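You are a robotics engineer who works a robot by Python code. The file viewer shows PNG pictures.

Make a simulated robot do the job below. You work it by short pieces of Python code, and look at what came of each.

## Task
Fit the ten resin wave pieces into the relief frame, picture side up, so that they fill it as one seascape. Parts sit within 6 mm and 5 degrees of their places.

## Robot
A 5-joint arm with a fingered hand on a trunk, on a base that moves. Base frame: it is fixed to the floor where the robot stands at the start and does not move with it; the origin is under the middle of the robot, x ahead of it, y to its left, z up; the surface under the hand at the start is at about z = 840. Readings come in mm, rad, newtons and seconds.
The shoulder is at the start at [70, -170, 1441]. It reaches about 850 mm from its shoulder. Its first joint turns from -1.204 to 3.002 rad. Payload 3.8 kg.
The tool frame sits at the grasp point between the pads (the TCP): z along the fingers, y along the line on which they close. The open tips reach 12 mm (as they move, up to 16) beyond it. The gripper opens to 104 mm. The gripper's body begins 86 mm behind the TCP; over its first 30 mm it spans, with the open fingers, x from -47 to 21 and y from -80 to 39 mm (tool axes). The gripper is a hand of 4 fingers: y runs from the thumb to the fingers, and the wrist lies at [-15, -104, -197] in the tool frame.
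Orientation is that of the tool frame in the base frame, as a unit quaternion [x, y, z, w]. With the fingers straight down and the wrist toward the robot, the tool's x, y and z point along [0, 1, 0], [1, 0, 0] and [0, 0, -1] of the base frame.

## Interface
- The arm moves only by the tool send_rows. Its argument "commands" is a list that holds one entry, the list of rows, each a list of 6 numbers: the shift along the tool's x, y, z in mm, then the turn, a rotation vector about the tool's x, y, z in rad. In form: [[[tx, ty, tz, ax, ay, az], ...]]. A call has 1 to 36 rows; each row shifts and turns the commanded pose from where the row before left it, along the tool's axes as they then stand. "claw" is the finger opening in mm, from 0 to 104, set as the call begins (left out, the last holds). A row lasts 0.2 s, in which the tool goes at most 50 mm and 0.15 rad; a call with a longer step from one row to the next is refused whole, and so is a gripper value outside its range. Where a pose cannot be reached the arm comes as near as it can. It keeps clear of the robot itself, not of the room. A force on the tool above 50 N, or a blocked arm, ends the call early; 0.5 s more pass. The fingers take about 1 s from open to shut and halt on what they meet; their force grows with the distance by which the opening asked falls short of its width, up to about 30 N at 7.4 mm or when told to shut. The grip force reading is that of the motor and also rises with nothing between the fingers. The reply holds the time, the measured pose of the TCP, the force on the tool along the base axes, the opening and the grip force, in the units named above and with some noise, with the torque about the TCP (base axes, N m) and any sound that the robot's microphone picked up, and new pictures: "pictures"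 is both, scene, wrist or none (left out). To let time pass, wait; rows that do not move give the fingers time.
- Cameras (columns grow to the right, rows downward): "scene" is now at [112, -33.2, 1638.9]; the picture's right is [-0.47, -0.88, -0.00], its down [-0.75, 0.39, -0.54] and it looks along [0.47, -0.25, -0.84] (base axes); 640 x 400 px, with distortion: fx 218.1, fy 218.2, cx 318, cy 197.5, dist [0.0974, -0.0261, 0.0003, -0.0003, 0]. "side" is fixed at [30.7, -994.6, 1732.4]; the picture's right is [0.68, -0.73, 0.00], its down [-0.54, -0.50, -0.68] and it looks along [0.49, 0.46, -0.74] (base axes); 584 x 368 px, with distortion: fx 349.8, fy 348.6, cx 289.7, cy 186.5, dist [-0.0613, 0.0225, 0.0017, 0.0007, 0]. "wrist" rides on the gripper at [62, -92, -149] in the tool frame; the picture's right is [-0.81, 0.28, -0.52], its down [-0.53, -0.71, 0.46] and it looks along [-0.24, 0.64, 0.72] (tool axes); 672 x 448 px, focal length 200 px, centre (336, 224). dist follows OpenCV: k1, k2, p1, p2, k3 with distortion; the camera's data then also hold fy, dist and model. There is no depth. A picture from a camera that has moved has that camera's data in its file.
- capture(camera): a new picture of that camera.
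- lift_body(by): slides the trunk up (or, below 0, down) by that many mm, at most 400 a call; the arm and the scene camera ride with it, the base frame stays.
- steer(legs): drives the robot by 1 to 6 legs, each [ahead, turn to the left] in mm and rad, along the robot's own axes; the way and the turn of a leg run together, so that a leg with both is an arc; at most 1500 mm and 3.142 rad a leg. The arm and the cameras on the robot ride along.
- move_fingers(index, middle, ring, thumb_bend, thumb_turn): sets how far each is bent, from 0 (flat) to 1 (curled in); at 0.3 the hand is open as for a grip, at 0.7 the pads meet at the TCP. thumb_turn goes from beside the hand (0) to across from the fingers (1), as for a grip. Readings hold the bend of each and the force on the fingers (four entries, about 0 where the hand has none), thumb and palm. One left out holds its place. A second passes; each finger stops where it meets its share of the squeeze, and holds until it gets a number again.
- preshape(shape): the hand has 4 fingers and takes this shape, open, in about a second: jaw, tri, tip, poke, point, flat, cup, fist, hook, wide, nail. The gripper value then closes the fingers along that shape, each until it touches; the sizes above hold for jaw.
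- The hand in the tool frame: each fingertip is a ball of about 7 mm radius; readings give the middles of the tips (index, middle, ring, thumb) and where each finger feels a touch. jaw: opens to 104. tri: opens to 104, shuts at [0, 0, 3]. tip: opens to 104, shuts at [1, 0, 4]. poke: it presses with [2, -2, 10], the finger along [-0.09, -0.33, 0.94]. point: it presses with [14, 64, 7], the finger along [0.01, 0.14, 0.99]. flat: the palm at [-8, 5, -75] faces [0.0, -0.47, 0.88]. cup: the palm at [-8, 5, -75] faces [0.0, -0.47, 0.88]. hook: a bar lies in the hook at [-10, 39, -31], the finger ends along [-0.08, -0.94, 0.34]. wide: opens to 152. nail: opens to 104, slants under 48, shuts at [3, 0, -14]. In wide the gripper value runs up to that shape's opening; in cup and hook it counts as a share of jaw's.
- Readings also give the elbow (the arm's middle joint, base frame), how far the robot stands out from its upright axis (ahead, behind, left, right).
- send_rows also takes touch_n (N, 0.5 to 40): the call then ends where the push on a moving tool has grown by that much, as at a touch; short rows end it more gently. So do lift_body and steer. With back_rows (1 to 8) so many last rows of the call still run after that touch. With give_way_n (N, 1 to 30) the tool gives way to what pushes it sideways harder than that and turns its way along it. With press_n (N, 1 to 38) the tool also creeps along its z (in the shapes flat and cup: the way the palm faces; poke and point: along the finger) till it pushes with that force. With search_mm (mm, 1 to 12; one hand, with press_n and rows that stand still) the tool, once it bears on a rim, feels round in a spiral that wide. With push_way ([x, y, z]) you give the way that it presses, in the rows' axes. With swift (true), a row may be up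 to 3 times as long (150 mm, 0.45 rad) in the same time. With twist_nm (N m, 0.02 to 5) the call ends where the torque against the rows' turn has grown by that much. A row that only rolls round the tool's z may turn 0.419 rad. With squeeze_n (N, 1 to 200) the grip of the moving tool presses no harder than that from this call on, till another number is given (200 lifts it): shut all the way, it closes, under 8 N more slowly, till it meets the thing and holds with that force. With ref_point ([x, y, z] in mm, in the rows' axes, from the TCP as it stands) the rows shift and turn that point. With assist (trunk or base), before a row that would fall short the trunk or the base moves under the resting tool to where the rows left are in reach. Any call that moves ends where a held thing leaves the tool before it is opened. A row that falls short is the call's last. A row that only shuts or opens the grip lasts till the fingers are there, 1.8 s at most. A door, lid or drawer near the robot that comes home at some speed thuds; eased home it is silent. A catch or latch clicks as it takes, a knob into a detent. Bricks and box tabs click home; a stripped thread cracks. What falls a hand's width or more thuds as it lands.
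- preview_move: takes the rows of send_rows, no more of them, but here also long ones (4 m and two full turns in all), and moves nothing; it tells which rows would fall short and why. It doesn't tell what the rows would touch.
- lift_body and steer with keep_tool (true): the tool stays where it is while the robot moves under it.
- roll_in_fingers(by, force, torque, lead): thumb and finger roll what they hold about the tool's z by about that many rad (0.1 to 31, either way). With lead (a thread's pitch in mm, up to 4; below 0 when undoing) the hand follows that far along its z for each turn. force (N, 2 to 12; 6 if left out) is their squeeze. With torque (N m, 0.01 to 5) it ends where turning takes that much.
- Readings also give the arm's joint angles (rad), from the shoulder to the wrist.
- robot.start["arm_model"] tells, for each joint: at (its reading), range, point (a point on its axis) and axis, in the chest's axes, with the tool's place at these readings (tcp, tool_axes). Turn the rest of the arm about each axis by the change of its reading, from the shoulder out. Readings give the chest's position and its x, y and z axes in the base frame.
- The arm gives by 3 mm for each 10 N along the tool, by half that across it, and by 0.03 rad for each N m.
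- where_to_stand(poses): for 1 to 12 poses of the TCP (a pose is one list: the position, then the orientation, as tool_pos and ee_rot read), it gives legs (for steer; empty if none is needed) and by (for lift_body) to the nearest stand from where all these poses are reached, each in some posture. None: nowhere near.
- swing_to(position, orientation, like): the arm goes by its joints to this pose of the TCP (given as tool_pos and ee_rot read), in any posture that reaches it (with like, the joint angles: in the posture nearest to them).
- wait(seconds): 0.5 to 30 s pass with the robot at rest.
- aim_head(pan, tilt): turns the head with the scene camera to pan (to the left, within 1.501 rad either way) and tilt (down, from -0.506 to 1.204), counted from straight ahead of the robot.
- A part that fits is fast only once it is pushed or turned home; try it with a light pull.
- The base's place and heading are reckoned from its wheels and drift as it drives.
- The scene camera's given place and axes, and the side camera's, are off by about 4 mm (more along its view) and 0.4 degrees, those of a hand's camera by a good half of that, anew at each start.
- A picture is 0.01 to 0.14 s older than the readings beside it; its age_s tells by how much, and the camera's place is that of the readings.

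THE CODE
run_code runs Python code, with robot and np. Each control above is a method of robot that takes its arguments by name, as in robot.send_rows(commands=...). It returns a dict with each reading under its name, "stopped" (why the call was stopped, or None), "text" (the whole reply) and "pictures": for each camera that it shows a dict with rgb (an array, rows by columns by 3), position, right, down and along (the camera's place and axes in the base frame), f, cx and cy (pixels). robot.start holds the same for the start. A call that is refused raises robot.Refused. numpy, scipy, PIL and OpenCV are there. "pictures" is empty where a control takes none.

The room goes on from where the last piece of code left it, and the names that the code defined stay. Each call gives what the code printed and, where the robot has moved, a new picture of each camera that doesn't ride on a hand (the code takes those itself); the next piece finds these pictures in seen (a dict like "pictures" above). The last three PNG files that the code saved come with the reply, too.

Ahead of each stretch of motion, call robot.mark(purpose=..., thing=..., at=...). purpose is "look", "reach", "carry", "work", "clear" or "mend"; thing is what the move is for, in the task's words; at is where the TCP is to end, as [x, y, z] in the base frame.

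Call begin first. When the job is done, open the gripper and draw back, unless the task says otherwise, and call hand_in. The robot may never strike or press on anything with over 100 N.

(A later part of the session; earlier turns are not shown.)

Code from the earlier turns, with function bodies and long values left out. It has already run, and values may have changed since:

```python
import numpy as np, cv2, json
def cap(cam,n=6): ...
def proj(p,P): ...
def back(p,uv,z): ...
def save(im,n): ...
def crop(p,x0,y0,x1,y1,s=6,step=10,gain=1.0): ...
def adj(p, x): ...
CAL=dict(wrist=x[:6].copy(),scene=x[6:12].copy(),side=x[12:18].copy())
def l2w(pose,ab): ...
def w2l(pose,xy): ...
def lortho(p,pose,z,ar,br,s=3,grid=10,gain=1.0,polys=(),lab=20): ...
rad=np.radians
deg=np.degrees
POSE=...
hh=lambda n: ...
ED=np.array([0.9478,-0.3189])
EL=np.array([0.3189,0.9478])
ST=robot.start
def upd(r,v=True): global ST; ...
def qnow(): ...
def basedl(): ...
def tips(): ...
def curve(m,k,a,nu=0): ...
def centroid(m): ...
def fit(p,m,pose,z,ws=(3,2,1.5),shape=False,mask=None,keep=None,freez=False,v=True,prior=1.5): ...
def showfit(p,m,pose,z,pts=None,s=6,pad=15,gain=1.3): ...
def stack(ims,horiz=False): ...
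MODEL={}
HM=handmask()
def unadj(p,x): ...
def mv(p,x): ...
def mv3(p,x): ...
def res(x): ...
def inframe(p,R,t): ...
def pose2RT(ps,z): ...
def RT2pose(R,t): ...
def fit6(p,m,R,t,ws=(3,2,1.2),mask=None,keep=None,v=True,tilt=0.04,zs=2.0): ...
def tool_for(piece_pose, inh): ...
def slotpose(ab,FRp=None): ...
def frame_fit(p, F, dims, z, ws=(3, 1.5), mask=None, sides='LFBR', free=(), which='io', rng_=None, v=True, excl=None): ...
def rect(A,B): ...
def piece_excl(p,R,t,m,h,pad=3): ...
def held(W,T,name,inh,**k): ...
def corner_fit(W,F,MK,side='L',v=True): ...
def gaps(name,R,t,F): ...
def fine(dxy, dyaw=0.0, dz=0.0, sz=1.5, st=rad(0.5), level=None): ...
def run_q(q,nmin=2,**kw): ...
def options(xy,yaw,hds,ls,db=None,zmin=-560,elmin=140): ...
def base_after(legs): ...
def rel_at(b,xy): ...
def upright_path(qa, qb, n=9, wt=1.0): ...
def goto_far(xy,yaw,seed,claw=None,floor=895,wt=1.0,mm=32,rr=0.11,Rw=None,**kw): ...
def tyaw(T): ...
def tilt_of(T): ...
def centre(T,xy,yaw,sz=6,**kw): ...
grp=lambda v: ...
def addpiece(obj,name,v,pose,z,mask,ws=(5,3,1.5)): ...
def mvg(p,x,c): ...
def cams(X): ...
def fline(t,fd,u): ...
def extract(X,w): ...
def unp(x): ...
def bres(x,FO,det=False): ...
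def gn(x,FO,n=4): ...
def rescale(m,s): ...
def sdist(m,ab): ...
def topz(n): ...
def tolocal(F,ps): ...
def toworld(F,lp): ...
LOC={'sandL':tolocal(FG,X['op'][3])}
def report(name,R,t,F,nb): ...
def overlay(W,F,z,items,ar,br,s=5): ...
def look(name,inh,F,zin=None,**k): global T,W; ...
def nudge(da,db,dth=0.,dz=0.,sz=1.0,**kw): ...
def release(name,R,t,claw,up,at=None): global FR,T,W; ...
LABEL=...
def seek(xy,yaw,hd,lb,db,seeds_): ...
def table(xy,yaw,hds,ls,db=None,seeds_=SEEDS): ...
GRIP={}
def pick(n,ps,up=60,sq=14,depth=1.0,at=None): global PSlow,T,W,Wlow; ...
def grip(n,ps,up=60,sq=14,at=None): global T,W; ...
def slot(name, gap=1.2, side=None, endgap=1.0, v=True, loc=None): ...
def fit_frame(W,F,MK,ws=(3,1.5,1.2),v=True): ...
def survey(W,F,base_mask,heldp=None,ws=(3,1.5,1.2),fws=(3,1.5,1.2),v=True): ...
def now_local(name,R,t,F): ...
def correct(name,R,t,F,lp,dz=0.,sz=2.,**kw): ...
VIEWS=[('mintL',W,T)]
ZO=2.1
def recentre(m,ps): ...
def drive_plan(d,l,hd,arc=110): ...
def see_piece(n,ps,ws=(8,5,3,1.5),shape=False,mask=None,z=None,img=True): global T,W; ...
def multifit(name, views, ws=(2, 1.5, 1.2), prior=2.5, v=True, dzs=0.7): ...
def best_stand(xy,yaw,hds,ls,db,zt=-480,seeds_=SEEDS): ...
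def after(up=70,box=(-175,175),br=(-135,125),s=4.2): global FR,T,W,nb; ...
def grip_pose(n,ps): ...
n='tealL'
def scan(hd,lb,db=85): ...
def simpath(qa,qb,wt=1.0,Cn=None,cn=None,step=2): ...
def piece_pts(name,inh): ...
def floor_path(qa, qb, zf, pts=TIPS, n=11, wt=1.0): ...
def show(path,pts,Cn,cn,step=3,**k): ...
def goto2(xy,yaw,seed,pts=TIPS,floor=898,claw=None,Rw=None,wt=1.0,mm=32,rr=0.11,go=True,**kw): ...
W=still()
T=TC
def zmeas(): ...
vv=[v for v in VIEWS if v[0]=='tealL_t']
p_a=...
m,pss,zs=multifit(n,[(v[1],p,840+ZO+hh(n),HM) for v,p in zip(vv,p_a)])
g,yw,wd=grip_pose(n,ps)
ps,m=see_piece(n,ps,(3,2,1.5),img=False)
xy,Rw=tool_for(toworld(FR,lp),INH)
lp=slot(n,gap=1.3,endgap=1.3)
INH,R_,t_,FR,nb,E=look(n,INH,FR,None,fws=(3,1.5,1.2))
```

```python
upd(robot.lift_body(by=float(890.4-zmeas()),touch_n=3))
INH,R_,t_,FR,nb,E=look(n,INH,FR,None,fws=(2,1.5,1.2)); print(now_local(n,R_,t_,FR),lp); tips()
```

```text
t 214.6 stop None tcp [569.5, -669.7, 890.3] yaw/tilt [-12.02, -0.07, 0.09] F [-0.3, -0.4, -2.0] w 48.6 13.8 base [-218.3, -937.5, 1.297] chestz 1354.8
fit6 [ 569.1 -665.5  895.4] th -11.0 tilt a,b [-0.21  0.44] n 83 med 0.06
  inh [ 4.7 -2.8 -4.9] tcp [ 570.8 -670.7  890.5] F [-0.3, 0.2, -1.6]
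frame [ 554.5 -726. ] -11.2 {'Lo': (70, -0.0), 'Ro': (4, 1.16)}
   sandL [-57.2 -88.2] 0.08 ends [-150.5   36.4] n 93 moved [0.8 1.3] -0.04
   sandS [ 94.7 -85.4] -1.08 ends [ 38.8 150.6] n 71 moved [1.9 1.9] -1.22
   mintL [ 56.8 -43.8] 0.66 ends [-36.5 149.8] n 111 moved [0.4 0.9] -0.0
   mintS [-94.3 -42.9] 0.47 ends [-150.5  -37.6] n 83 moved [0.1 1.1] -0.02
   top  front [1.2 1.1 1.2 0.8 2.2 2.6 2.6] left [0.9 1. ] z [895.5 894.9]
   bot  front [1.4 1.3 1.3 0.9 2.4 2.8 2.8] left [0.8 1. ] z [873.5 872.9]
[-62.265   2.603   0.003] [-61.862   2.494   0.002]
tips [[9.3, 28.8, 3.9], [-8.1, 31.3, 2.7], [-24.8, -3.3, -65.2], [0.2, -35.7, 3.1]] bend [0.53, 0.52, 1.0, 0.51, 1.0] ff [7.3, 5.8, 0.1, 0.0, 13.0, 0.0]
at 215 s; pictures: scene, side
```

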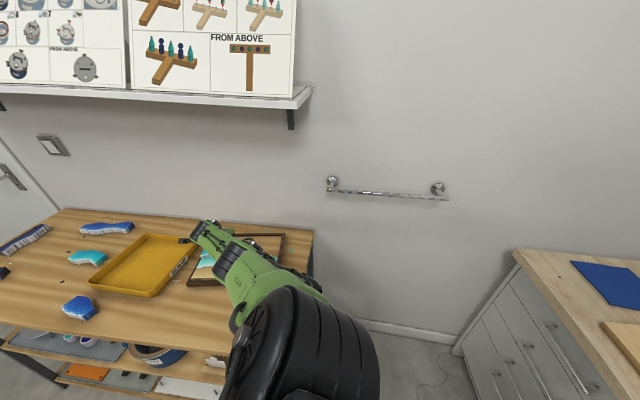

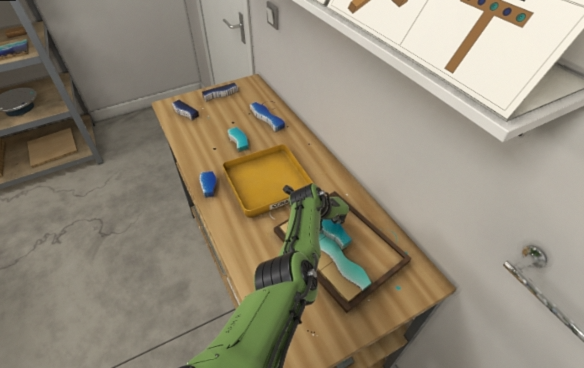

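```python
FR=np.r_[l2w(FR,[0,1.0]),FR[2]]
nudge(0.2,-1.6,-0.4,0,sz=0.2)
INH,R_,t_,F_,nb,E=look(n,INH,FR,None,fws=(2,1.5,1.2))
```

```text
fine dz -0.0 tilt [-0.02  0.05] xy err [ 0. -0.]
t 215.8 stop None tcp [568.6, -669.0, 889.7] yaw/tilt [-12.5, -0.07, 0.09] F [0.2, 0.0, -1.3] w 48.6 14.0 base [-218.3, -937.5, 1.297] chestz 1354.8
fit6 [ 566.2 -664.6  893.8] th -11.41 tilt a,b [-0.04  0.5 ] n 83 med 0.06
  inh [ 4.8 -2.7 -4.8] tcp [ 567.8 -669.9  889. ] F [0.5, 0.2, -1.4]
frame [ 553.3 -725.8] -11.15 {'Lo': (70, -0.0), 'Bo': (21, -0.0)}
   sandL [-57.1 -88.2] 0.01 ends [-150.3   36.5] n 106 moved [0.9 1.3] -0.11
   sandS [ 92.6 -85.9] -0.97 ends [ 36.7 148.5] n 72 moved [-0.2  1.4] -1.12
   mintL [ 55.5 -44.5] 0.61 ends [-37.9 148.4] n 121 moved [-1.   0.2] -0.05
   mintS [-94.4 -43.9] -0.05 ends [-150.6  -37.6] n 81 moved [0.1 0.2] -0.54
   top  front [0.8 0.8 0.5 0.2 0.7 1.  1.3] left [0.8 0.6] z [893.6 893.5]
   bot  front [0.9 0.9 0.7 0.4 0.9 1.2 1.5] left [0.8 0.5] z [871.6 871.5]
at 216 s; pictures: scene, side
```

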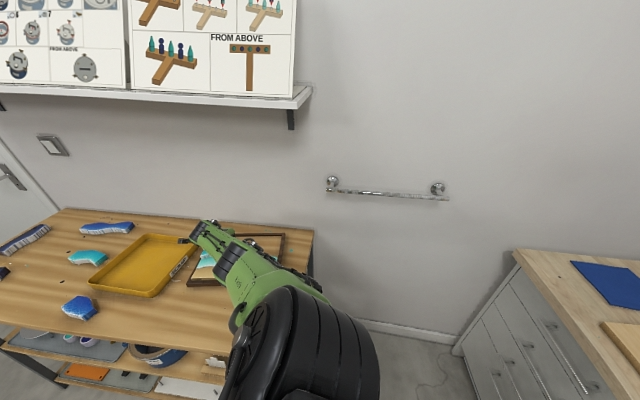

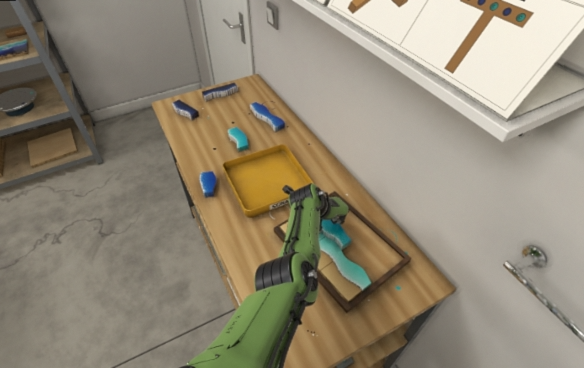

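```python
FR=F_
R2,t2=release(n,R_,t_,claw=67,up=70)
save(cv2.resize(np.clip(W['rgb'][100:420,100:560]*1.3,0,255).astype(np.uint8),None,fx=3,fy=3,interpolation=cv2.INTER_CUBIC),'c1.png')
```

```text
t 217.5 stop None tcp [568.3, -669.1, 889.7] yaw/tilt [-12.5, -0.07, 0.09] F [-0.9, -0.5, -0.1] w 67.8 0.2 base [-218.3, -937.5, 1.297] chestz 1354.8
fit6 [ 565.6 -666.8  882.2] th -11.4 tilt a,b [-1.18  0.02] n 81 med 0.05
  top should be 881.1
at 218 s; pictures: scene, side, c1.png
```

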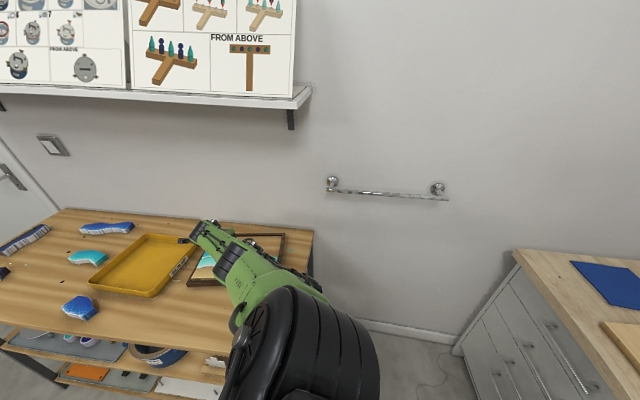

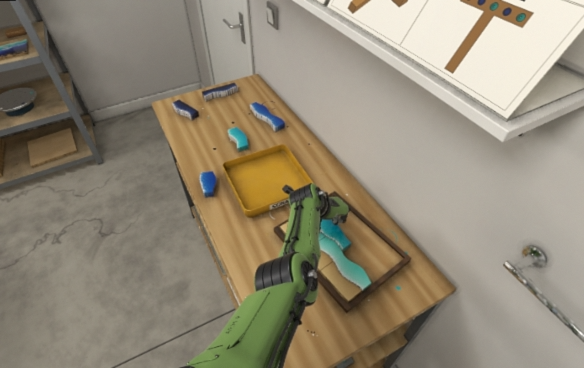

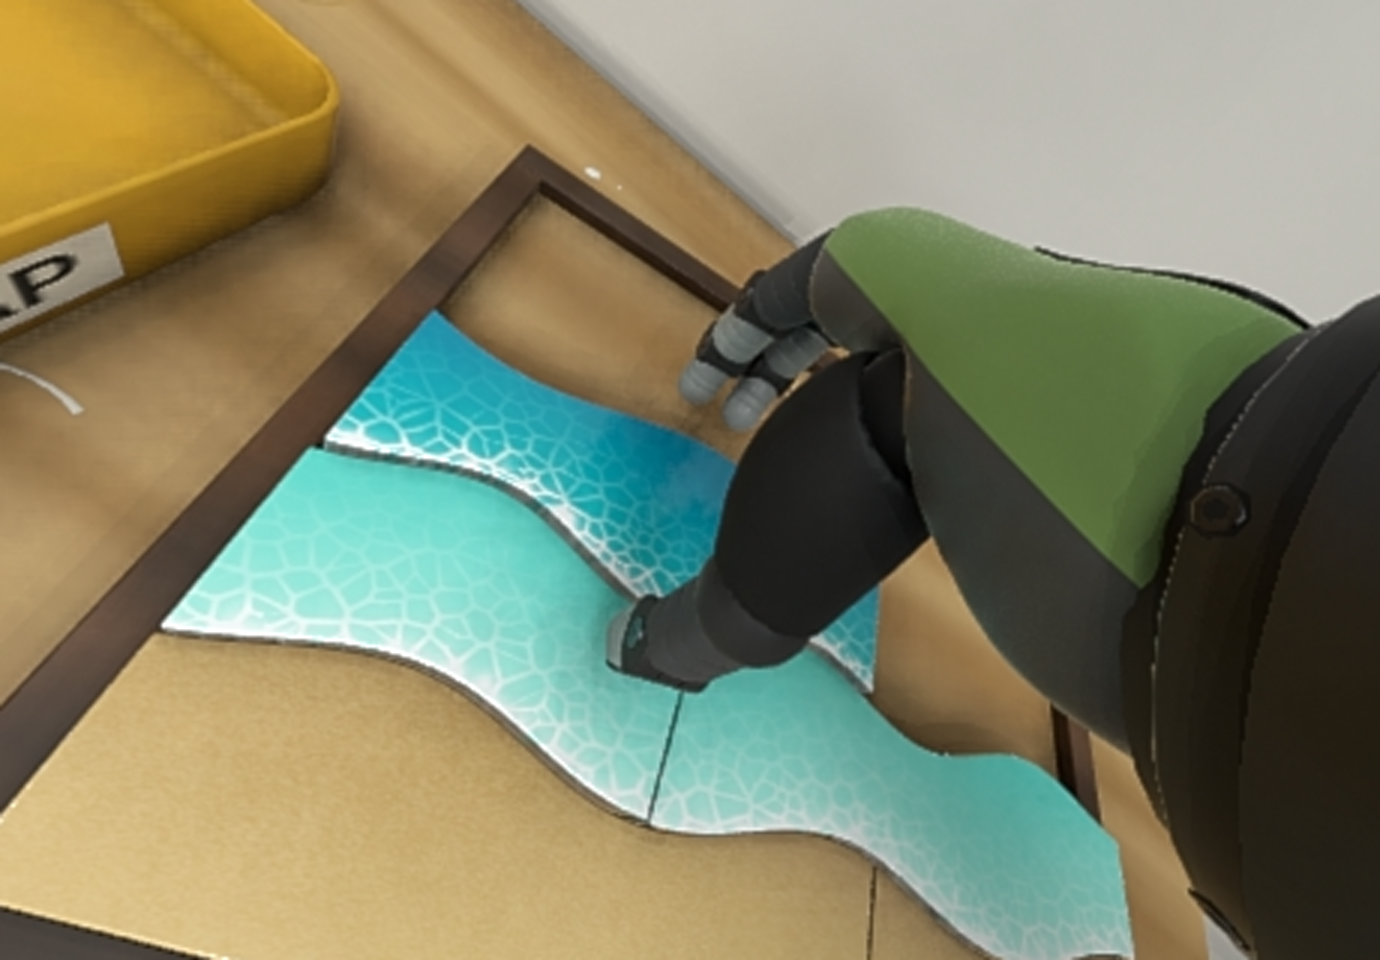

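```python
Wrel=W; VIEWS.append(('tealL_in',W,T))
after(70)
R3,t3,E=fit6(W,MODEL[n],*pose2RT(nb[n],topz(n)),(2,1.5,1.2),HM,zs=3)
save(stack([crop(Wrel,195,225,265,275,10,0,1.3),crop(Wrel,355,295,425,345,10,0,1.3)],True),'c1.png')
```

```text
t 219.4 stop None tcp [567.3, -669.6, 957.8] yaw/tilt [-12.5, 0.0, 0.0] F [1.1, 0.0, -0.5] w 68.0 0.1 base [-218.3, -937.5, 1.297] chestz 1425.1
frame [ 555.7 -725.4] -11.13 {'Lo': (70, -0.01), 'Ro': (39, -0.36), 'Fo': (25, 0.05), 'Bo': (23, 0.39)}
   sandL [-57.4 -89. ] -0.02 ends [-150.7   36.2] n 142 moved [0.5 0.5] -0.14
   sandS [ 93.3 -86.3] -0.79 ends [ 37.5 149.2] n 79 moved [0.5 1. ] -0.94
   mintL [ 56.5 -44.8] 0.69 ends [-36.8 149.5] n 124 moved [ 0.1 -0.1] 0.03
   mintS [-94.  -44.2] -0.18 ends [-150.2  -37.2] n 106 moved [ 0.5 -0.1] -0.67
   tealL [-60.8   0.8] -0.56 ends [-148.6   26.6] n 93 moved [-0.5  0.2] -0.32
fit6 [ 568.  -666.1  881.5] th -11.38 tilt a,b [-1.24  0.83] n 93 med 0.11
at 220 s; pictures: scene, side, c2.png, c1.png
```

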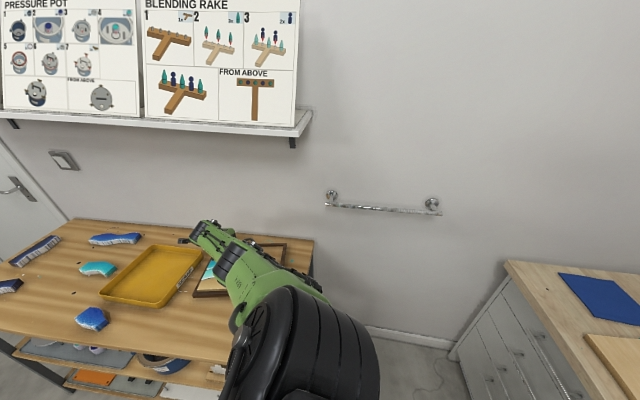

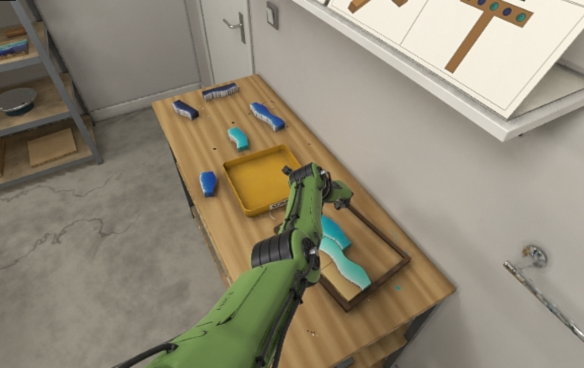

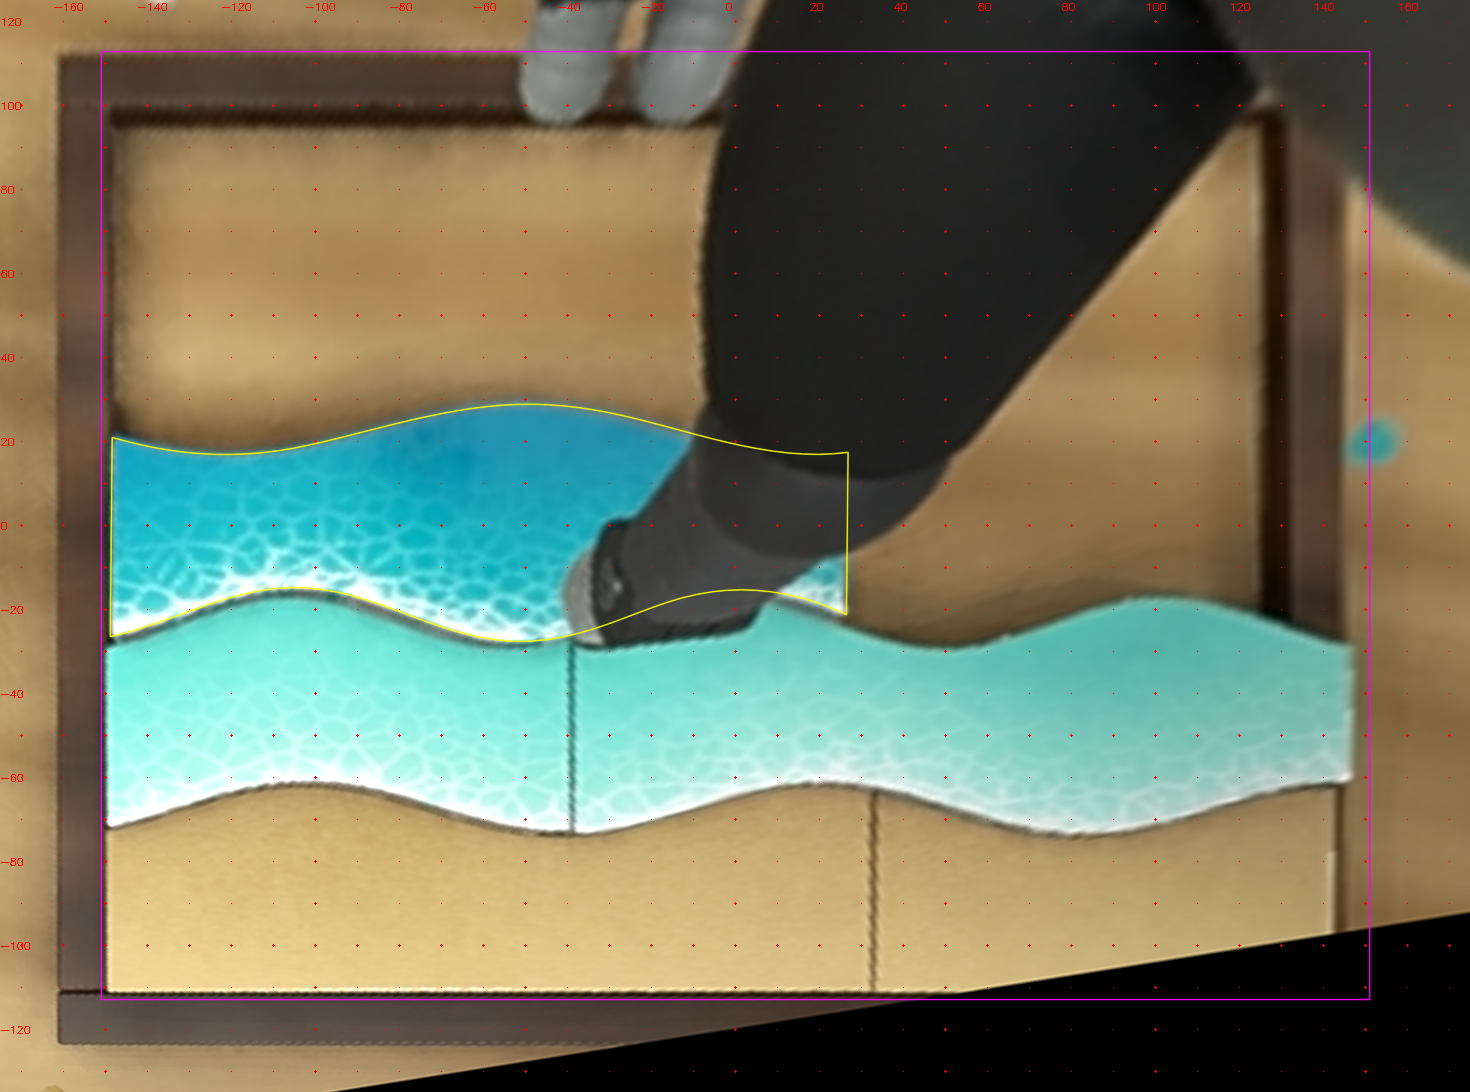

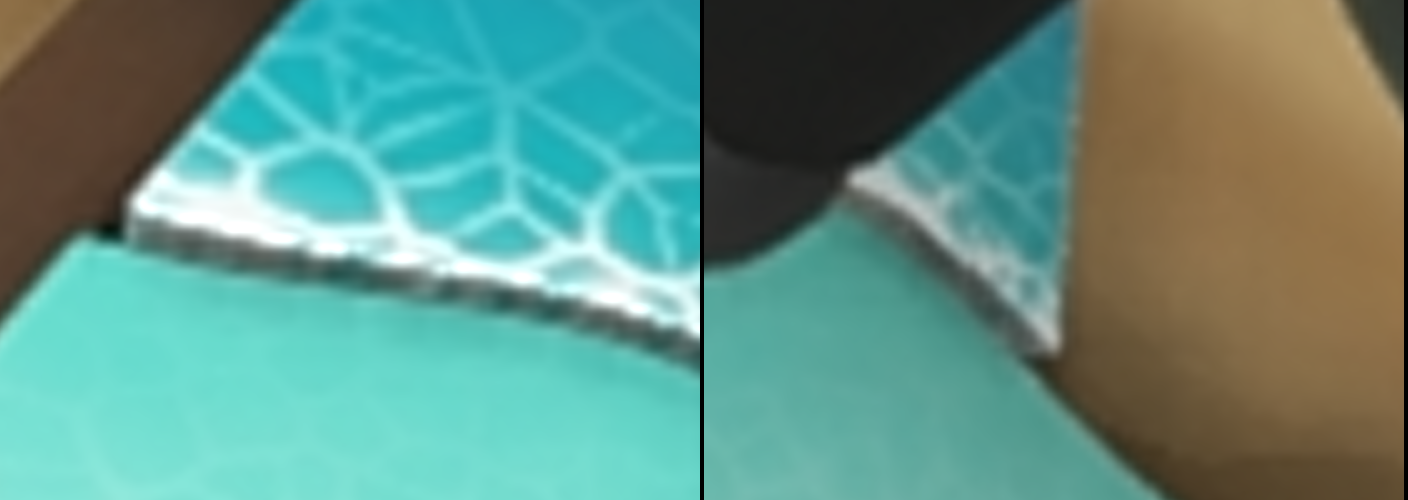

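```python
vv=[v for v in VIEWS if v[0]=='tealL_t']
for v,p in zip(vv[4:],[np.r_[332.9,-638.2,rad(80.1)],np.r_[332.4,-637.7,rad(80.3)],np.r_[331.5,-639.7,rad(80.4)]]):
    fit6(v[1],MODEL[n],*pose2RT(p,866.1),(2,1.5,1.2),HM,zs=3)
for k in ('mintL','mintS','sandL'): fit6(W,MODEL[k],*pose2RT(nb[k],topz(k)),(2,1.5,1.2),HM,zs=3)
save(showfit(Wrel,MODEL[n],RT2pose(R2,t2),881.5),'c1.png')
sd=cap('side',8); save(crop(sd,270,190,400,320,8,0,1.2),'c2.png')
```

```text
fit6 [ 333.6 -637.7  865. ] th 80.33 tilt a,b [-0.06 -0.04] n 87 med 0.05
fit6 [ 332.4 -637.5  865.9] th 80.29 tilt a,b [0.15 0.14] n 80 med 0.06
fit6 [ 331.6 -638.9  864.8] th 80.37 tilt a,b [ 0.18 -0.2 ] n 78 med 0.08
fit6 [ 500.9 -773.   876.7] th -10.54 tilt a,b [0.88 0.78] n 126 med 0.09
fit6 [ 530.  -624.8  882.2] th -11.46 tilt a,b [-0.03 11.84] n 134 med 0.11
fit6 [ 479.4 -652.8  877.6] th -11.3 tilt a,b [-2.6  -0.47] n 142 med 0.1
at 220 s; pictures: c1.png, c2.png
```

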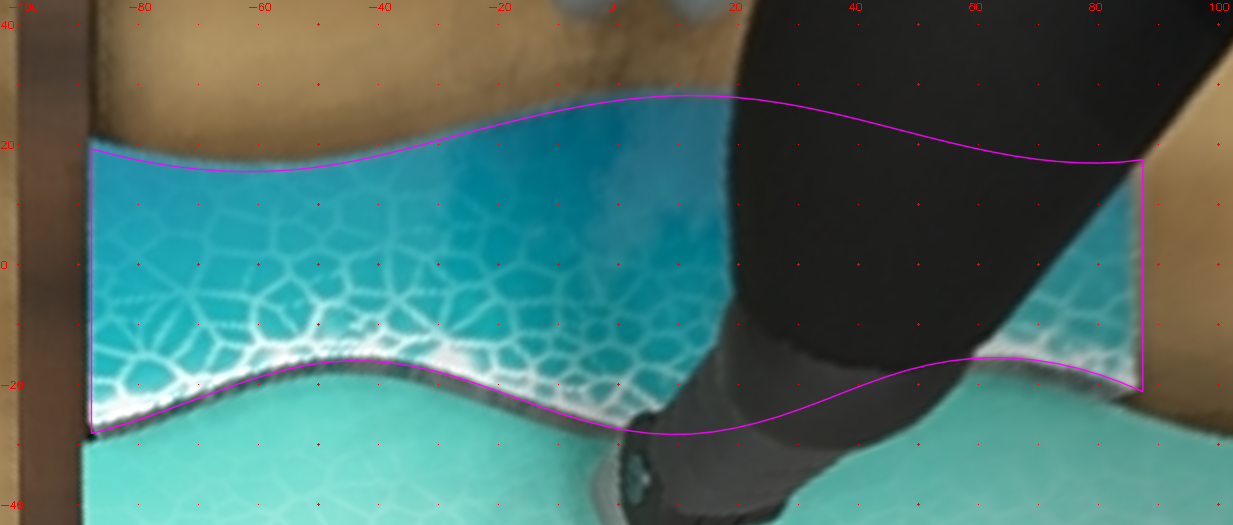

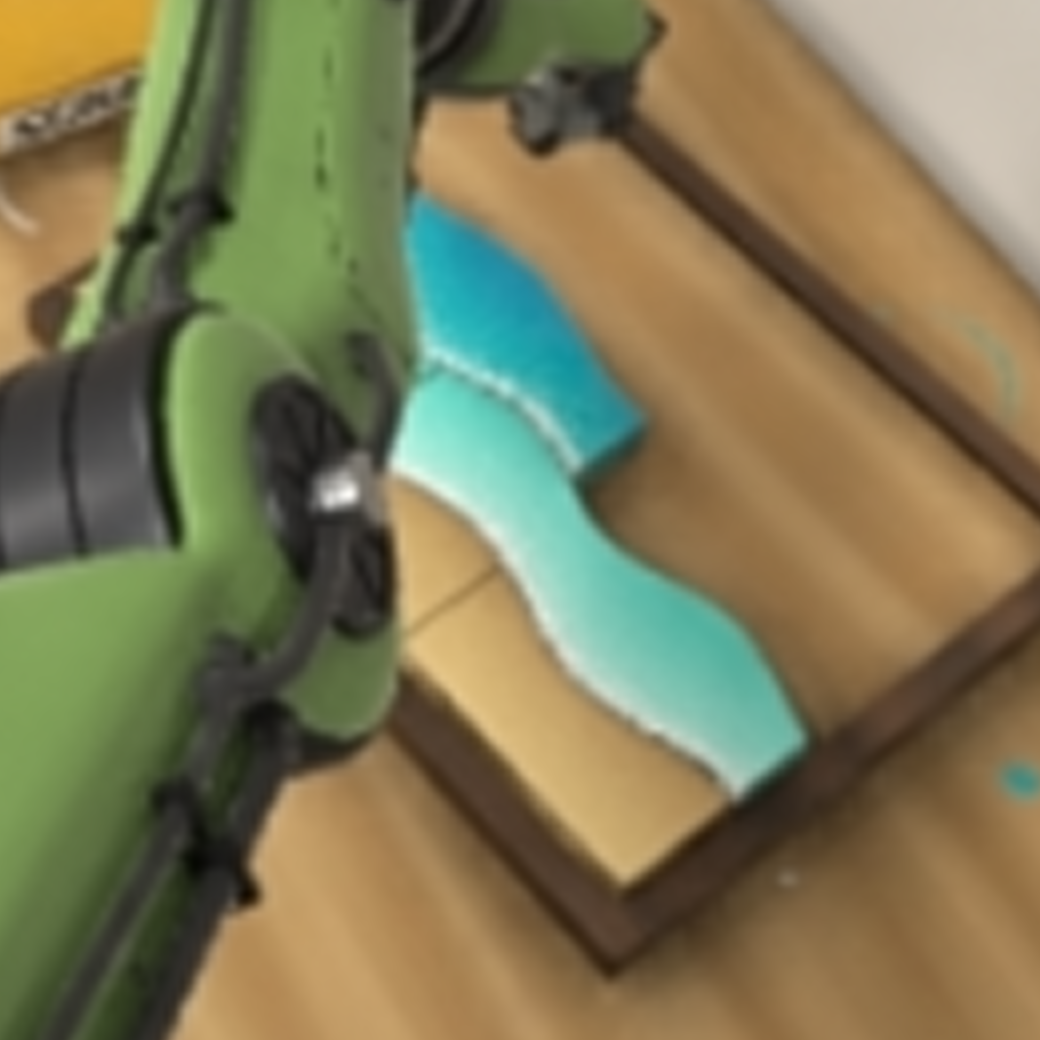

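```python
def patch(p,F,z,a,b,h=9,s=4):
    A,B=np.meshgrid(a+np.arange(-h,h,1/s),b+np.arange(-h*0.7,h*0.7,1/s)); xy=l2w(F,np.stack([A,B],-1)); uv=proj(p,np.dstack([xy,np.full_like(A,z)])).astype(np.float32)
    g=cv2.remap(p['rgb'][...,0].astype(np.float32),uv[...,0],uv[...,1],cv2.INTER_CUBIC); return g
def match(p1,p2,F,z,a,b,h=9,s=4,mx=3):
    t=patch(p1,F,z,a,b,h,s); big=patch(p2,F,z,a,b,h+mx*1.5,s)
    f=lambda g:cv2.GaussianBlur(g,(0,0),0.5*s)-cv2.GaussianBlur(g,(0,0),2*s)
    r=cv2.matchTemplate(f(big),f(t),cv2.TM_CCOEFF_NORMED); y,x=np.unravel_index(r.argmax(),r.shape)
    if x in(0,r.shape[1]-1) or y in(0,r.shape[0]-1): return None
    dx=0.5*(r[y,x-1]-r[y,x+1])/(r[y,x-1]-2*r[y,x]+r[y,x+1]); dy=0.5*(r[y-1,x]-r[y+1,x])/(r[y-1,x]-2*r[y,x]+r[y+1,x])
    return np.array([(x+dx)/s-mx*1.5,(y+dy)/s-mx*1.5*0.7]),r.max()
def relief(p1,p2,F,ref,zr,test,zt):
    c1=np.r_[w2l(F,p1['position'][:2]),p1['position'][2]]; c2=np.r_[w2l(F,p2['position'][:2]),p2['position'][2]]
    def ob(L,z): return [(np.array(q,float),r) for q in L for r in [match(p1,p2,F,z,*q)] if r and r[1]>0.6]
    O=ob(ref,zr); A=np.vstack([[[1,0,q[0],-q[1]],[0,1,q[1],q[0]]] for q,r in O]); y=np.concatenate([r[0] for q,r in O]); x=np.linalg.lstsq(A,y,rcond=None)[0]
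    print('ref n',len(O),'rms',np.std(A@x-y).round(3))
    for q,r in ob(test,zt):
        e=r[0]-np.array([[1,0,q[0],-q[1]],[0,1,q[1],q[0]]])@x; g=(q-c2[:2])/(c2[2]-zt)-(q-c1[:2])/(c1[2]-zt)
        print(q,'dz',round(e@g/(g@g),1),'cross',round((e[0]*g[1]-e[1]*g[0])/np.linalg.norm(g),2),'sens',np.linalg.norm(g).round(2),'ncc',round(float(r[1]),2))
relief(Wrel,W,FR,[(-138,-55),(-120,-50),(-100,-48),(-80,-52),(-60,-60),(-20,-58),(0,-50),(20,-48),(40,-50),(-135,-42),(-100,-35),(-115,-35)],878,[(-137,-10),(-137,5),(-120,-5),(-120,6),(-100,-3),(-100,8),(-80,-8),(-65,-10),(-80,5),(-60,2)],881.1)
```

```text
ref n 12 rms 0.059
[-137.  -10.] dz -0.4 cross 0.05 sens 0.16 ncc 0.88
[-137.    5.] dz 0.8 cross -0.0 sens 0.19 ncc 0.66
[-120.   -5.] dz 0.4 cross -0.02 sens 0.16 ncc 0.81
[-120.    6.] dz -0.2 cross 0.11 sens 0.18 ncc 0.89
[-100.   -3.] dz 0.3 cross 0.02 sens 0.17 ncc 0.92
[-100.    8.] dz -0.4 cross -0.01 sens 0.19 ncc 0.86
[-80.  -8.] dz 1.3 cross -0.03 sens 0.17 ncc 0.89
[-65. -10.] dz -0.2 cross 0.03 sens 0.18 ncc 0.88
[-80.   5.] dz 0.2 cross -0.05 sens 0.19 ncc 0.8
at 220 s; pictures: none, as the robot has not moved
```

```python
def gripscan(n):
    m=MODEL[n]; print(n,'centroid',centroid(m).round(1))
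    for a in (-10,-5,0,5,10):
        best=None
        for d in range(-20,21):
            k=np.tan(rad(d)); sf=deg(np.arctan(curve(m,'f',a+k*22,1))); sb=deg(np.arctan((curve(m,'b',a-k*22+9)-curve(m,'b',a-k*22-9))/18)); e=abs(sb-d)*1.5+abs(sf-d)+0.02*max(abs(sb-d),abs(sf-d))**2
            if best is None or e<best[0]: best=(e,d,round(float(sf-d),1),round(float(sb-d),1))
        print(' a',a,'dth',best[1],'thumb/fingers off-normal',best[2:],'width',round(float(curve(m,'b',a)-curve(m,'f',a)),1))
for k in ('tealS','blueL','blueS','navyA','navyB'): gripscan(k)
```

```text
tealS centroid [0. 0.]
 a -10 dth 11 thumb/fingers off-normal (9.3, -0.0) width 50.4
 a -5 dth 14 thumb/fingers off-normal (5.6, -4.3) width 49.4
 a 0 dth 13 thumb/fingers off-normal (4.1, -5.7) width 48.1
 a 5 dth 12 thumb/fingers off-normal (0.9, -8.0) width 46.6
 a 10 dth 8 thumb/fingers off-normal (0.9, -9.2) width 45.2
blueL centroid [-0.  0.]
 a -10 dth -9 thumb/fingers off-normal (23.8, -3.9) width 43.3
 a -5 dth -8 thumb/fingers off-normal (23.9, -2.5) width 40.7
 a 0 dth -7 thumb/fingers off-normal (23.4, -0.6) width 38.2
 a 5 dth -4 thumb/fingers off-normal (20.4, -0.8) width 36.0
 a 10 dth -1 thumb/fingers off-normal (16.6, -0.8) width 34.2
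blueS centroid [ 0. -0.]
 a -10 dth 4 thumb/fingers off-normal (-2.8, 0.2) width 56.2
 a -5 dth -2 thumb/fingers off-normal (4.7, -0.9) width 56.1
 a 0 dth -1 thumb/fingers off-normal (6.5, -6.3) width 55.3
 a 5 dth -3 thumb/fingers off-normal (10.4, -9.2) width 53.8
 a 10 dth -3 thumb/fingers off-normal (12.3, -12.5) width 51.9
navyA centroid [0. 0.]
 a -10 dth -5 thumb/fingers off-normal (-11.6, 5.0) width 43.2
 a -5 dth -3 thumb/fingers off-normal (-13.6, 3.0) width 44.7
 a 0 dth 0 thumb/fingers off-normal (-15.6, 0.0) width 46.2
 a 5 dth 0 thumb/fingers off-normal (-13.8, 0.0) width 47.5
 a 10 dth 0 thumb/fingers off-normal (-10.7, 0.0) width 48.6
navyB centroid [ 0. -0.]
 a -10 dth 0 thumb/fingers off-normal (5.9, 0.0) width 50.5
 a -5 dth 0 thumb/fingers off-normal (10.9, 0.0) width 49.7
 a 0 dth 0 thumb/fingers off-normal (14.6, 0.0) width 48.6
 a 5 dth 0 thumb/fingers off-normal (16.9, 0.0) width 47.2
 a 10 dth 6 thumb/fingers off-normal (11.8, -6.0) width 45.6
at 220 s; pictures: none, as the robot has not moved
```

```python
n='tealS'; GRIP[n]=(0,12); g,yw,wd=grip_pose(n,POSE[n]); print(g,deg(yw),wd,g@ED,g@EL)
table(g,yw,[62,68,74,80],range(-480,-280,20),88)
lp=slot(n); pw=toworld(FR,lp); print(pw,pw[:2]@ED,pw[:2]@EL)
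table(pw[:2],pw[2]+rad(12),[62,68,74,80],range(-1180,-980,20),88)
print(qnow().round(2),basedl())
```

```text
[ 682.293 -115.873] -8.00000000000001 45.87410711551333 683.6290563649426 107.75869693605938
62 -340:-405/0.14/r1.0 -320:-449/0.16/r1.1 -300:-483/0.16/r1.1
68 -400:-391/0.13/r1.1 -380:-444/0.15/r1.1 -360:-482/0.16/r1.2 -340:-512/0.15/r1.2 -320:-537/0.15/r1.2 -300:-558/0.14/r1.3
74 -440:-418/0.14/r1.1 -420:-466/0.15/r1.1 -400:-501/0.15/r1.2 -380:-530/0.14/r1.2 -360:-554/0.13/r1.2
80 -480:-414/0.15/r1.1 -460:-463/0.15/r1.1 -440:-499/0.14/r1.2 -420:-529/0.13/r1.2 -400:-554/0.12/r1.2
slot [87.6  2.1] -0.45 front [3.7 3.2 2.3 1.2 1.3 2.3 2.7 2.2] wall [-0.1 -0.4] mate [-0.3 -0.3] back 82.5
[ 540.886 -811.697   -0.202] 771.5019862645892 -596.837331761752
62 -1100:-372/0.09/r0.7 -1080:-435/0.10/r0.7 -1060:-476/0.10/r0.7 -1040:-507/0.08/r0.7
68 -1120:-403/0.12/r0.7 -1100:-445/0.11/r0.7
74 -1160:-332/0.11/r0.7 -1140:-392/0.15/r0.7
80 -1180:-296/0.09/r0.6
[ 0.67  0.75  0.47 -0.95  1.09] [  92.06 -958.18   74.31]
at 220 s; pictures: none, as the robot has not moved
```

```python
robot.mark(purpose='reach',thing=LABEL[n],at=[float(g[0]),float(g[1]),863.])
upd(robot.steer(legs=drive_plan(88,-405,73))); print(basedl())
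ps,m=see_piece(n,POSE[n],(12,8,5,3,1.5),shape=True)
save(cv2.resize(np.clip(W['rgb']*1.3,0,255).astype(np.uint8),None,fx=2,fy=2,interpolation=cv2.INTER_CUBIC),'c2.png')
```

```text
legs [[110.0, -0.048], [333.219, 0.0], [110.0, 0.028]] max d 90
t 224.1 stop None tcp [748.4, -158.0, 958.7] yaw/tilt [-13.81, 0.0, 0.0] F [0.0, -0.2, -0.3] w 68.1 0.0 base [-49.2, -403.2, 1.267] chestz 1424.7
[  81.95 -397.84   72.59]
fit [ 672.6 -124.6] -23.17 z 866.1 n 90 med|r| 0.59 L [125.]
fit [ 673.  -124.5] -23.04 z 866.1 n 96 med|r| 0.21 L [124.]
  to go [-69.4  32.7] 2.7 width 45.9 z 960.9
at 225 s; pictures: scene, side, c1.png, c2.png
```

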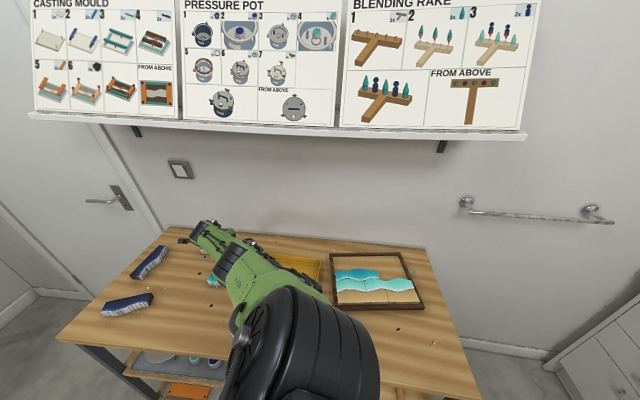

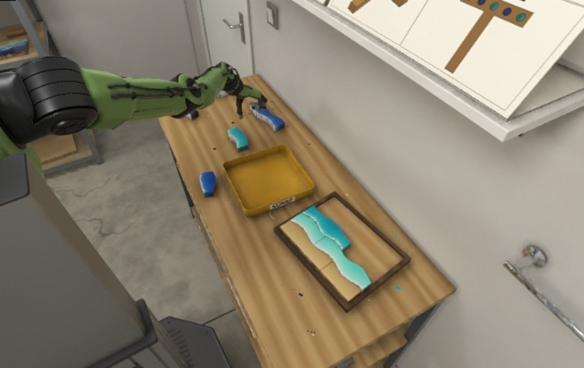

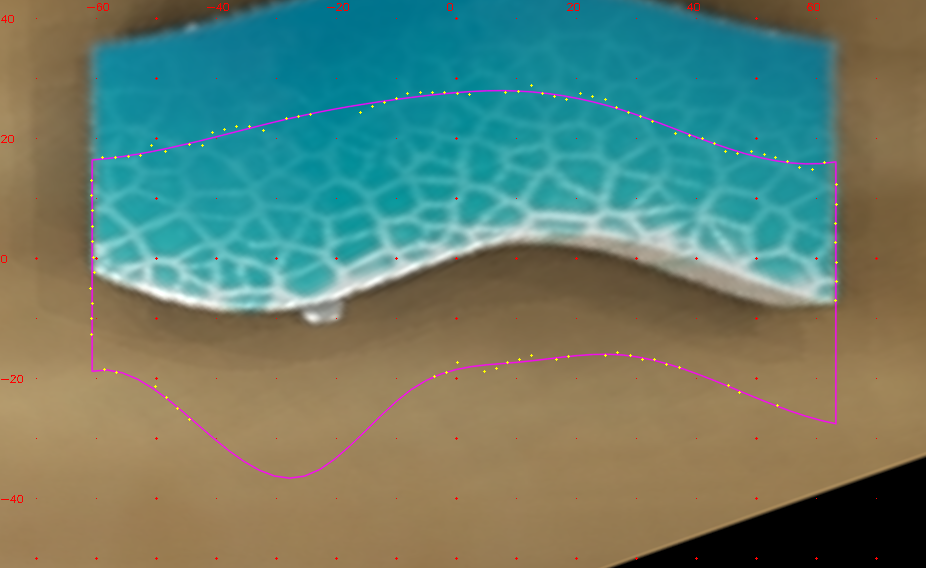

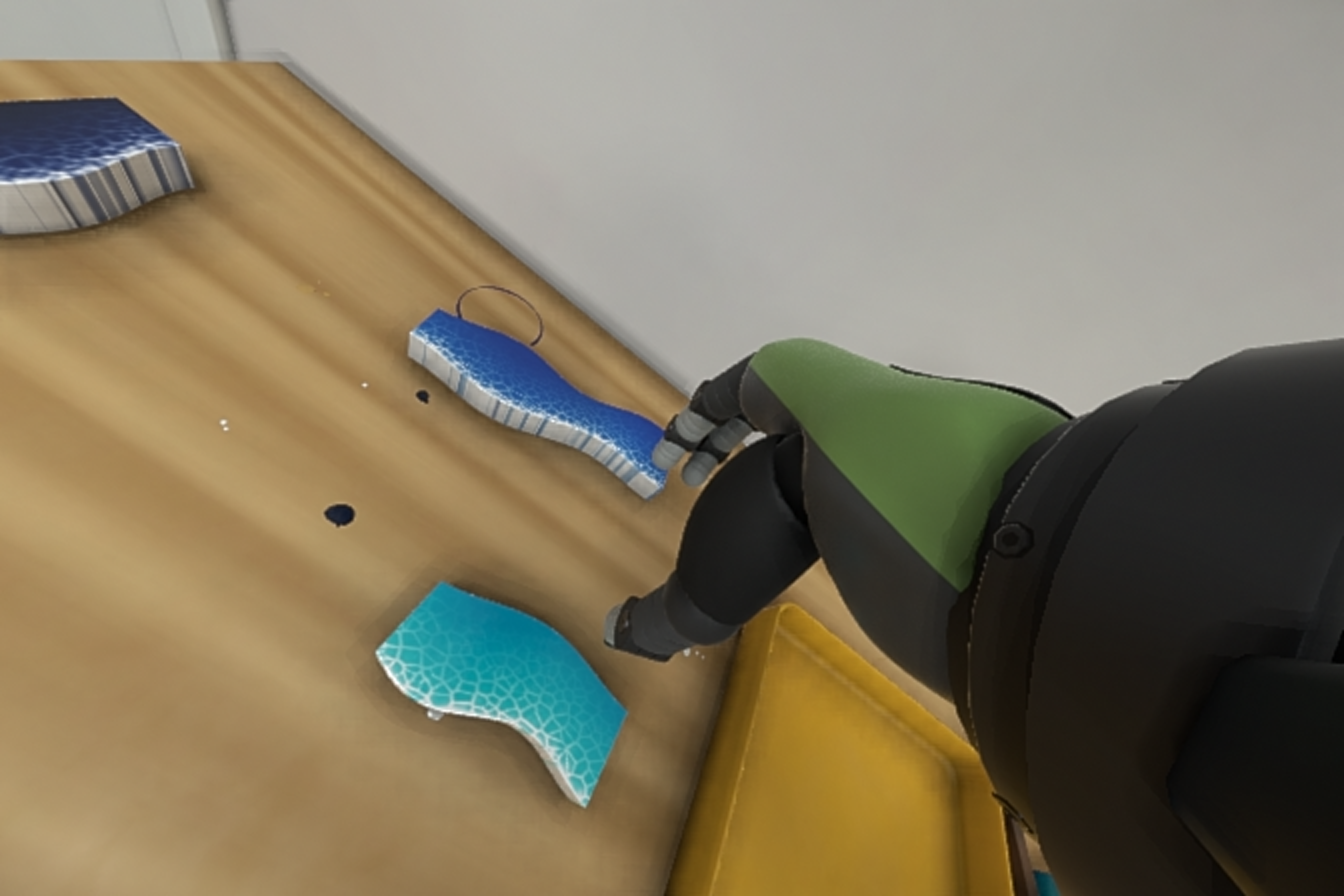

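```python
Wb=W; zt=840+ZO+hh(n)
p0=np.r_[l2w(ps,[0,20]),ps[2]]
ps,m,z,E=fit(Wb,MODEL[n],p0,zt,(5,3,1.5),False,HM); ps,m,z,E=fit(Wb,MODEL[n],ps,zt,(2,1.5,1.2),True,HM,prior=2)
i1=showfit(Wb,m,ps,z,E); MODEL[n],ps=recentre(m,ps); print({k:v.round(1).tolist() for k,v in MODEL[n].items()},ps)
sh=ps[:2]-POSE[n][:2]; print('shift',sh)
pb=POSE['blueL']+np.r_[sh,0]; pb,mb,z,E=fit(Wb,MODEL['blueL'],pb,840+ZO+27,(8,5,3,1.5),False,HM); pb,mb,z,E=fit(Wb,MODEL['blueL'],pb,z,(2.5,1.5,1.2),True,HM,prior=2)
save(stack([i1,showfit(Wb,mb,pb,z,E)]),'c1.png'); gripscan(n)
```

```text
fit [ 691.4 -131.7] -22.64 z 866.1 n 142 med|r| 0.29 L [125.]
fit [ 691.2 -132.1] -22.52 z 866.1 n 141 med|r| 0.05 L [123.9]
{'a': [-60.7, 63.1], 'f': [-21.6, -27.4, -27.5, -22.0, -17.2, -17.2, -22.7, -28.5], 'b': [16.3, 19.7, 24.3, 27.7, 27.8, 24.4, 19.6, 15.8]} [ 691.268 -132.188   -0.393]
shift [ 13.424 -16.94 ]
fit [ 870.4 -110.8] -11.66 z 869.1 n 108 med|r| 0.41 L [196.6]
fit [ 870.4 -110. ] -11.65 z 869.1 n 112 med|r| 0.16 L [194.5]
tealS centroid [0. 0.]
 a -10 dth 14 thumb/fingers off-normal (4.1, -3.5) width 50.2
 a -5 dth 12 thumb/fingers off-normal (4.2, -4.6) width 49.1
 a 0 dth 9 thumb/fingers off-normal (5.0, -5.5) width 47.7
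 a 5 dth 7 thumb/fingers off-normal (4.0, -7.5) width 46.4
 a 10 dth 3 thumb/fingers off-normal (5.0, -8.0) width 45.0
at 225 s; pictures: c1.png
```

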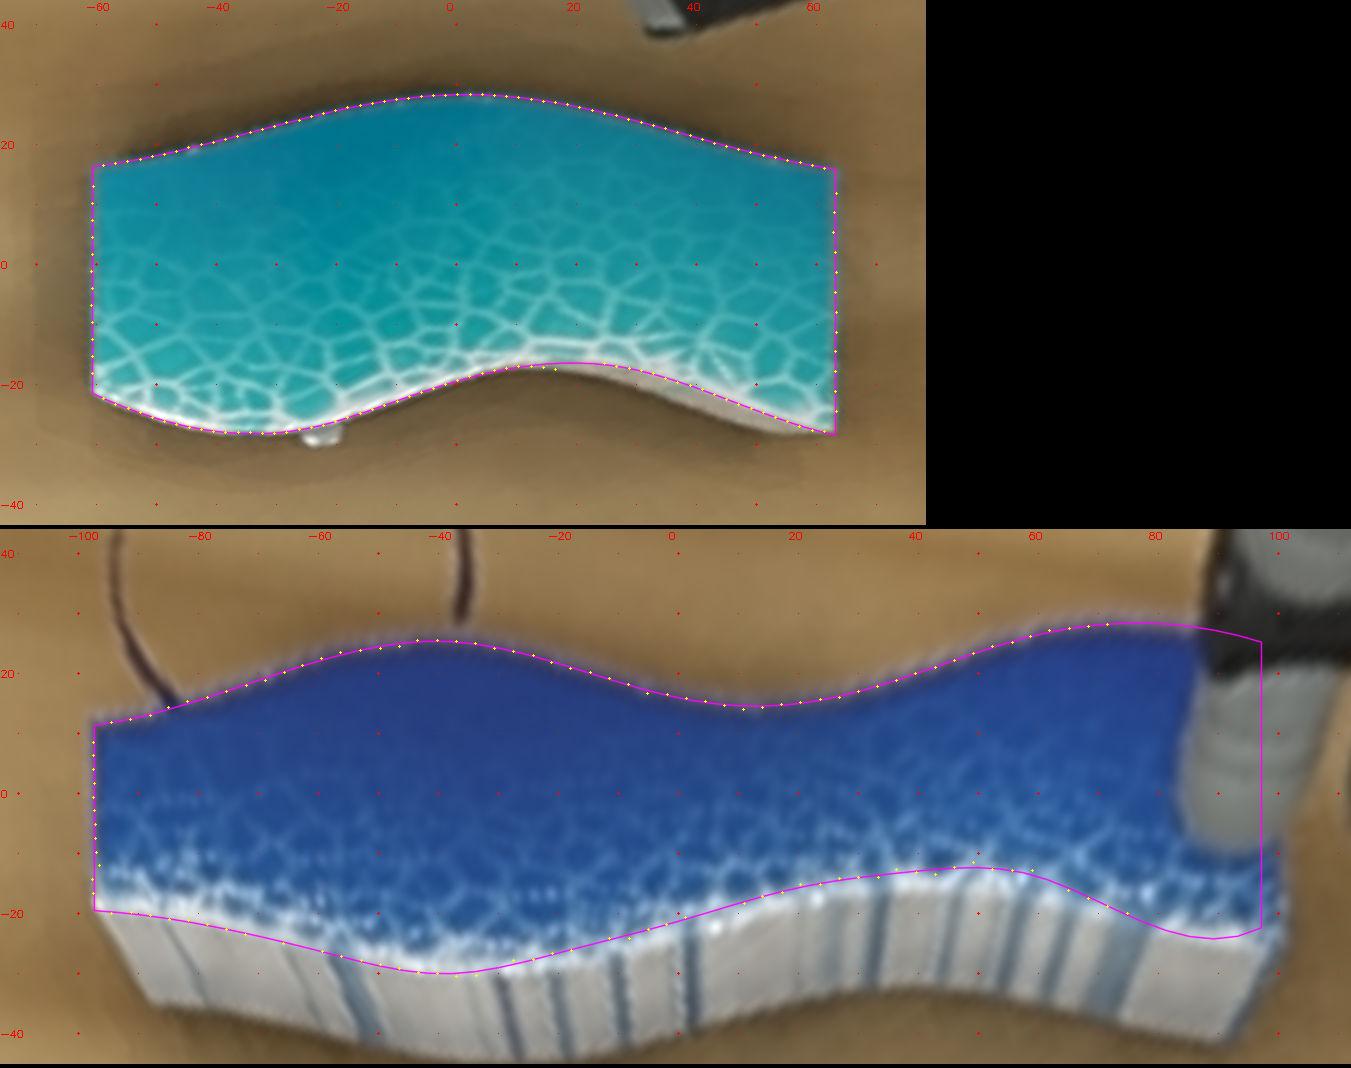

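```python
def table_edges(v=True):
    sc=cap('scene',4); sc=adj(sc,CAL['scene']) if 'scene' in CAL else sc
    save(lortho(sc,np.r_[700*ED-100*EL,rad(-18.6)],840,(-800,800),(-340,340),0.9,grid=50,gain=1.2,lab=100,polys=[np.array([[-800,433-700],[800,433-700]]),np.array([[-800,975-700],[800,975-700]])]),'c2.png'); return sc
sc=table_edges()
for uv in [(282,63),(450,195),(620,340),(690,400)]:
    P=back(Wb,np.array(uv)/2,840)[0]; print(P.round(1),(P[:2]@ED).round(1),(P[:2]@EL).round(1))
```

```text
[1116.6  183.6  840. ] 999.7 530.1
[1067.5   31.9  840. ] 1001.6 370.6
[ 991.7 -155.7  840. ] 989.6 168.7
[ 956.4 -242.1  840. ] 983.7 75.6
at 225 s; pictures: c2.png
```

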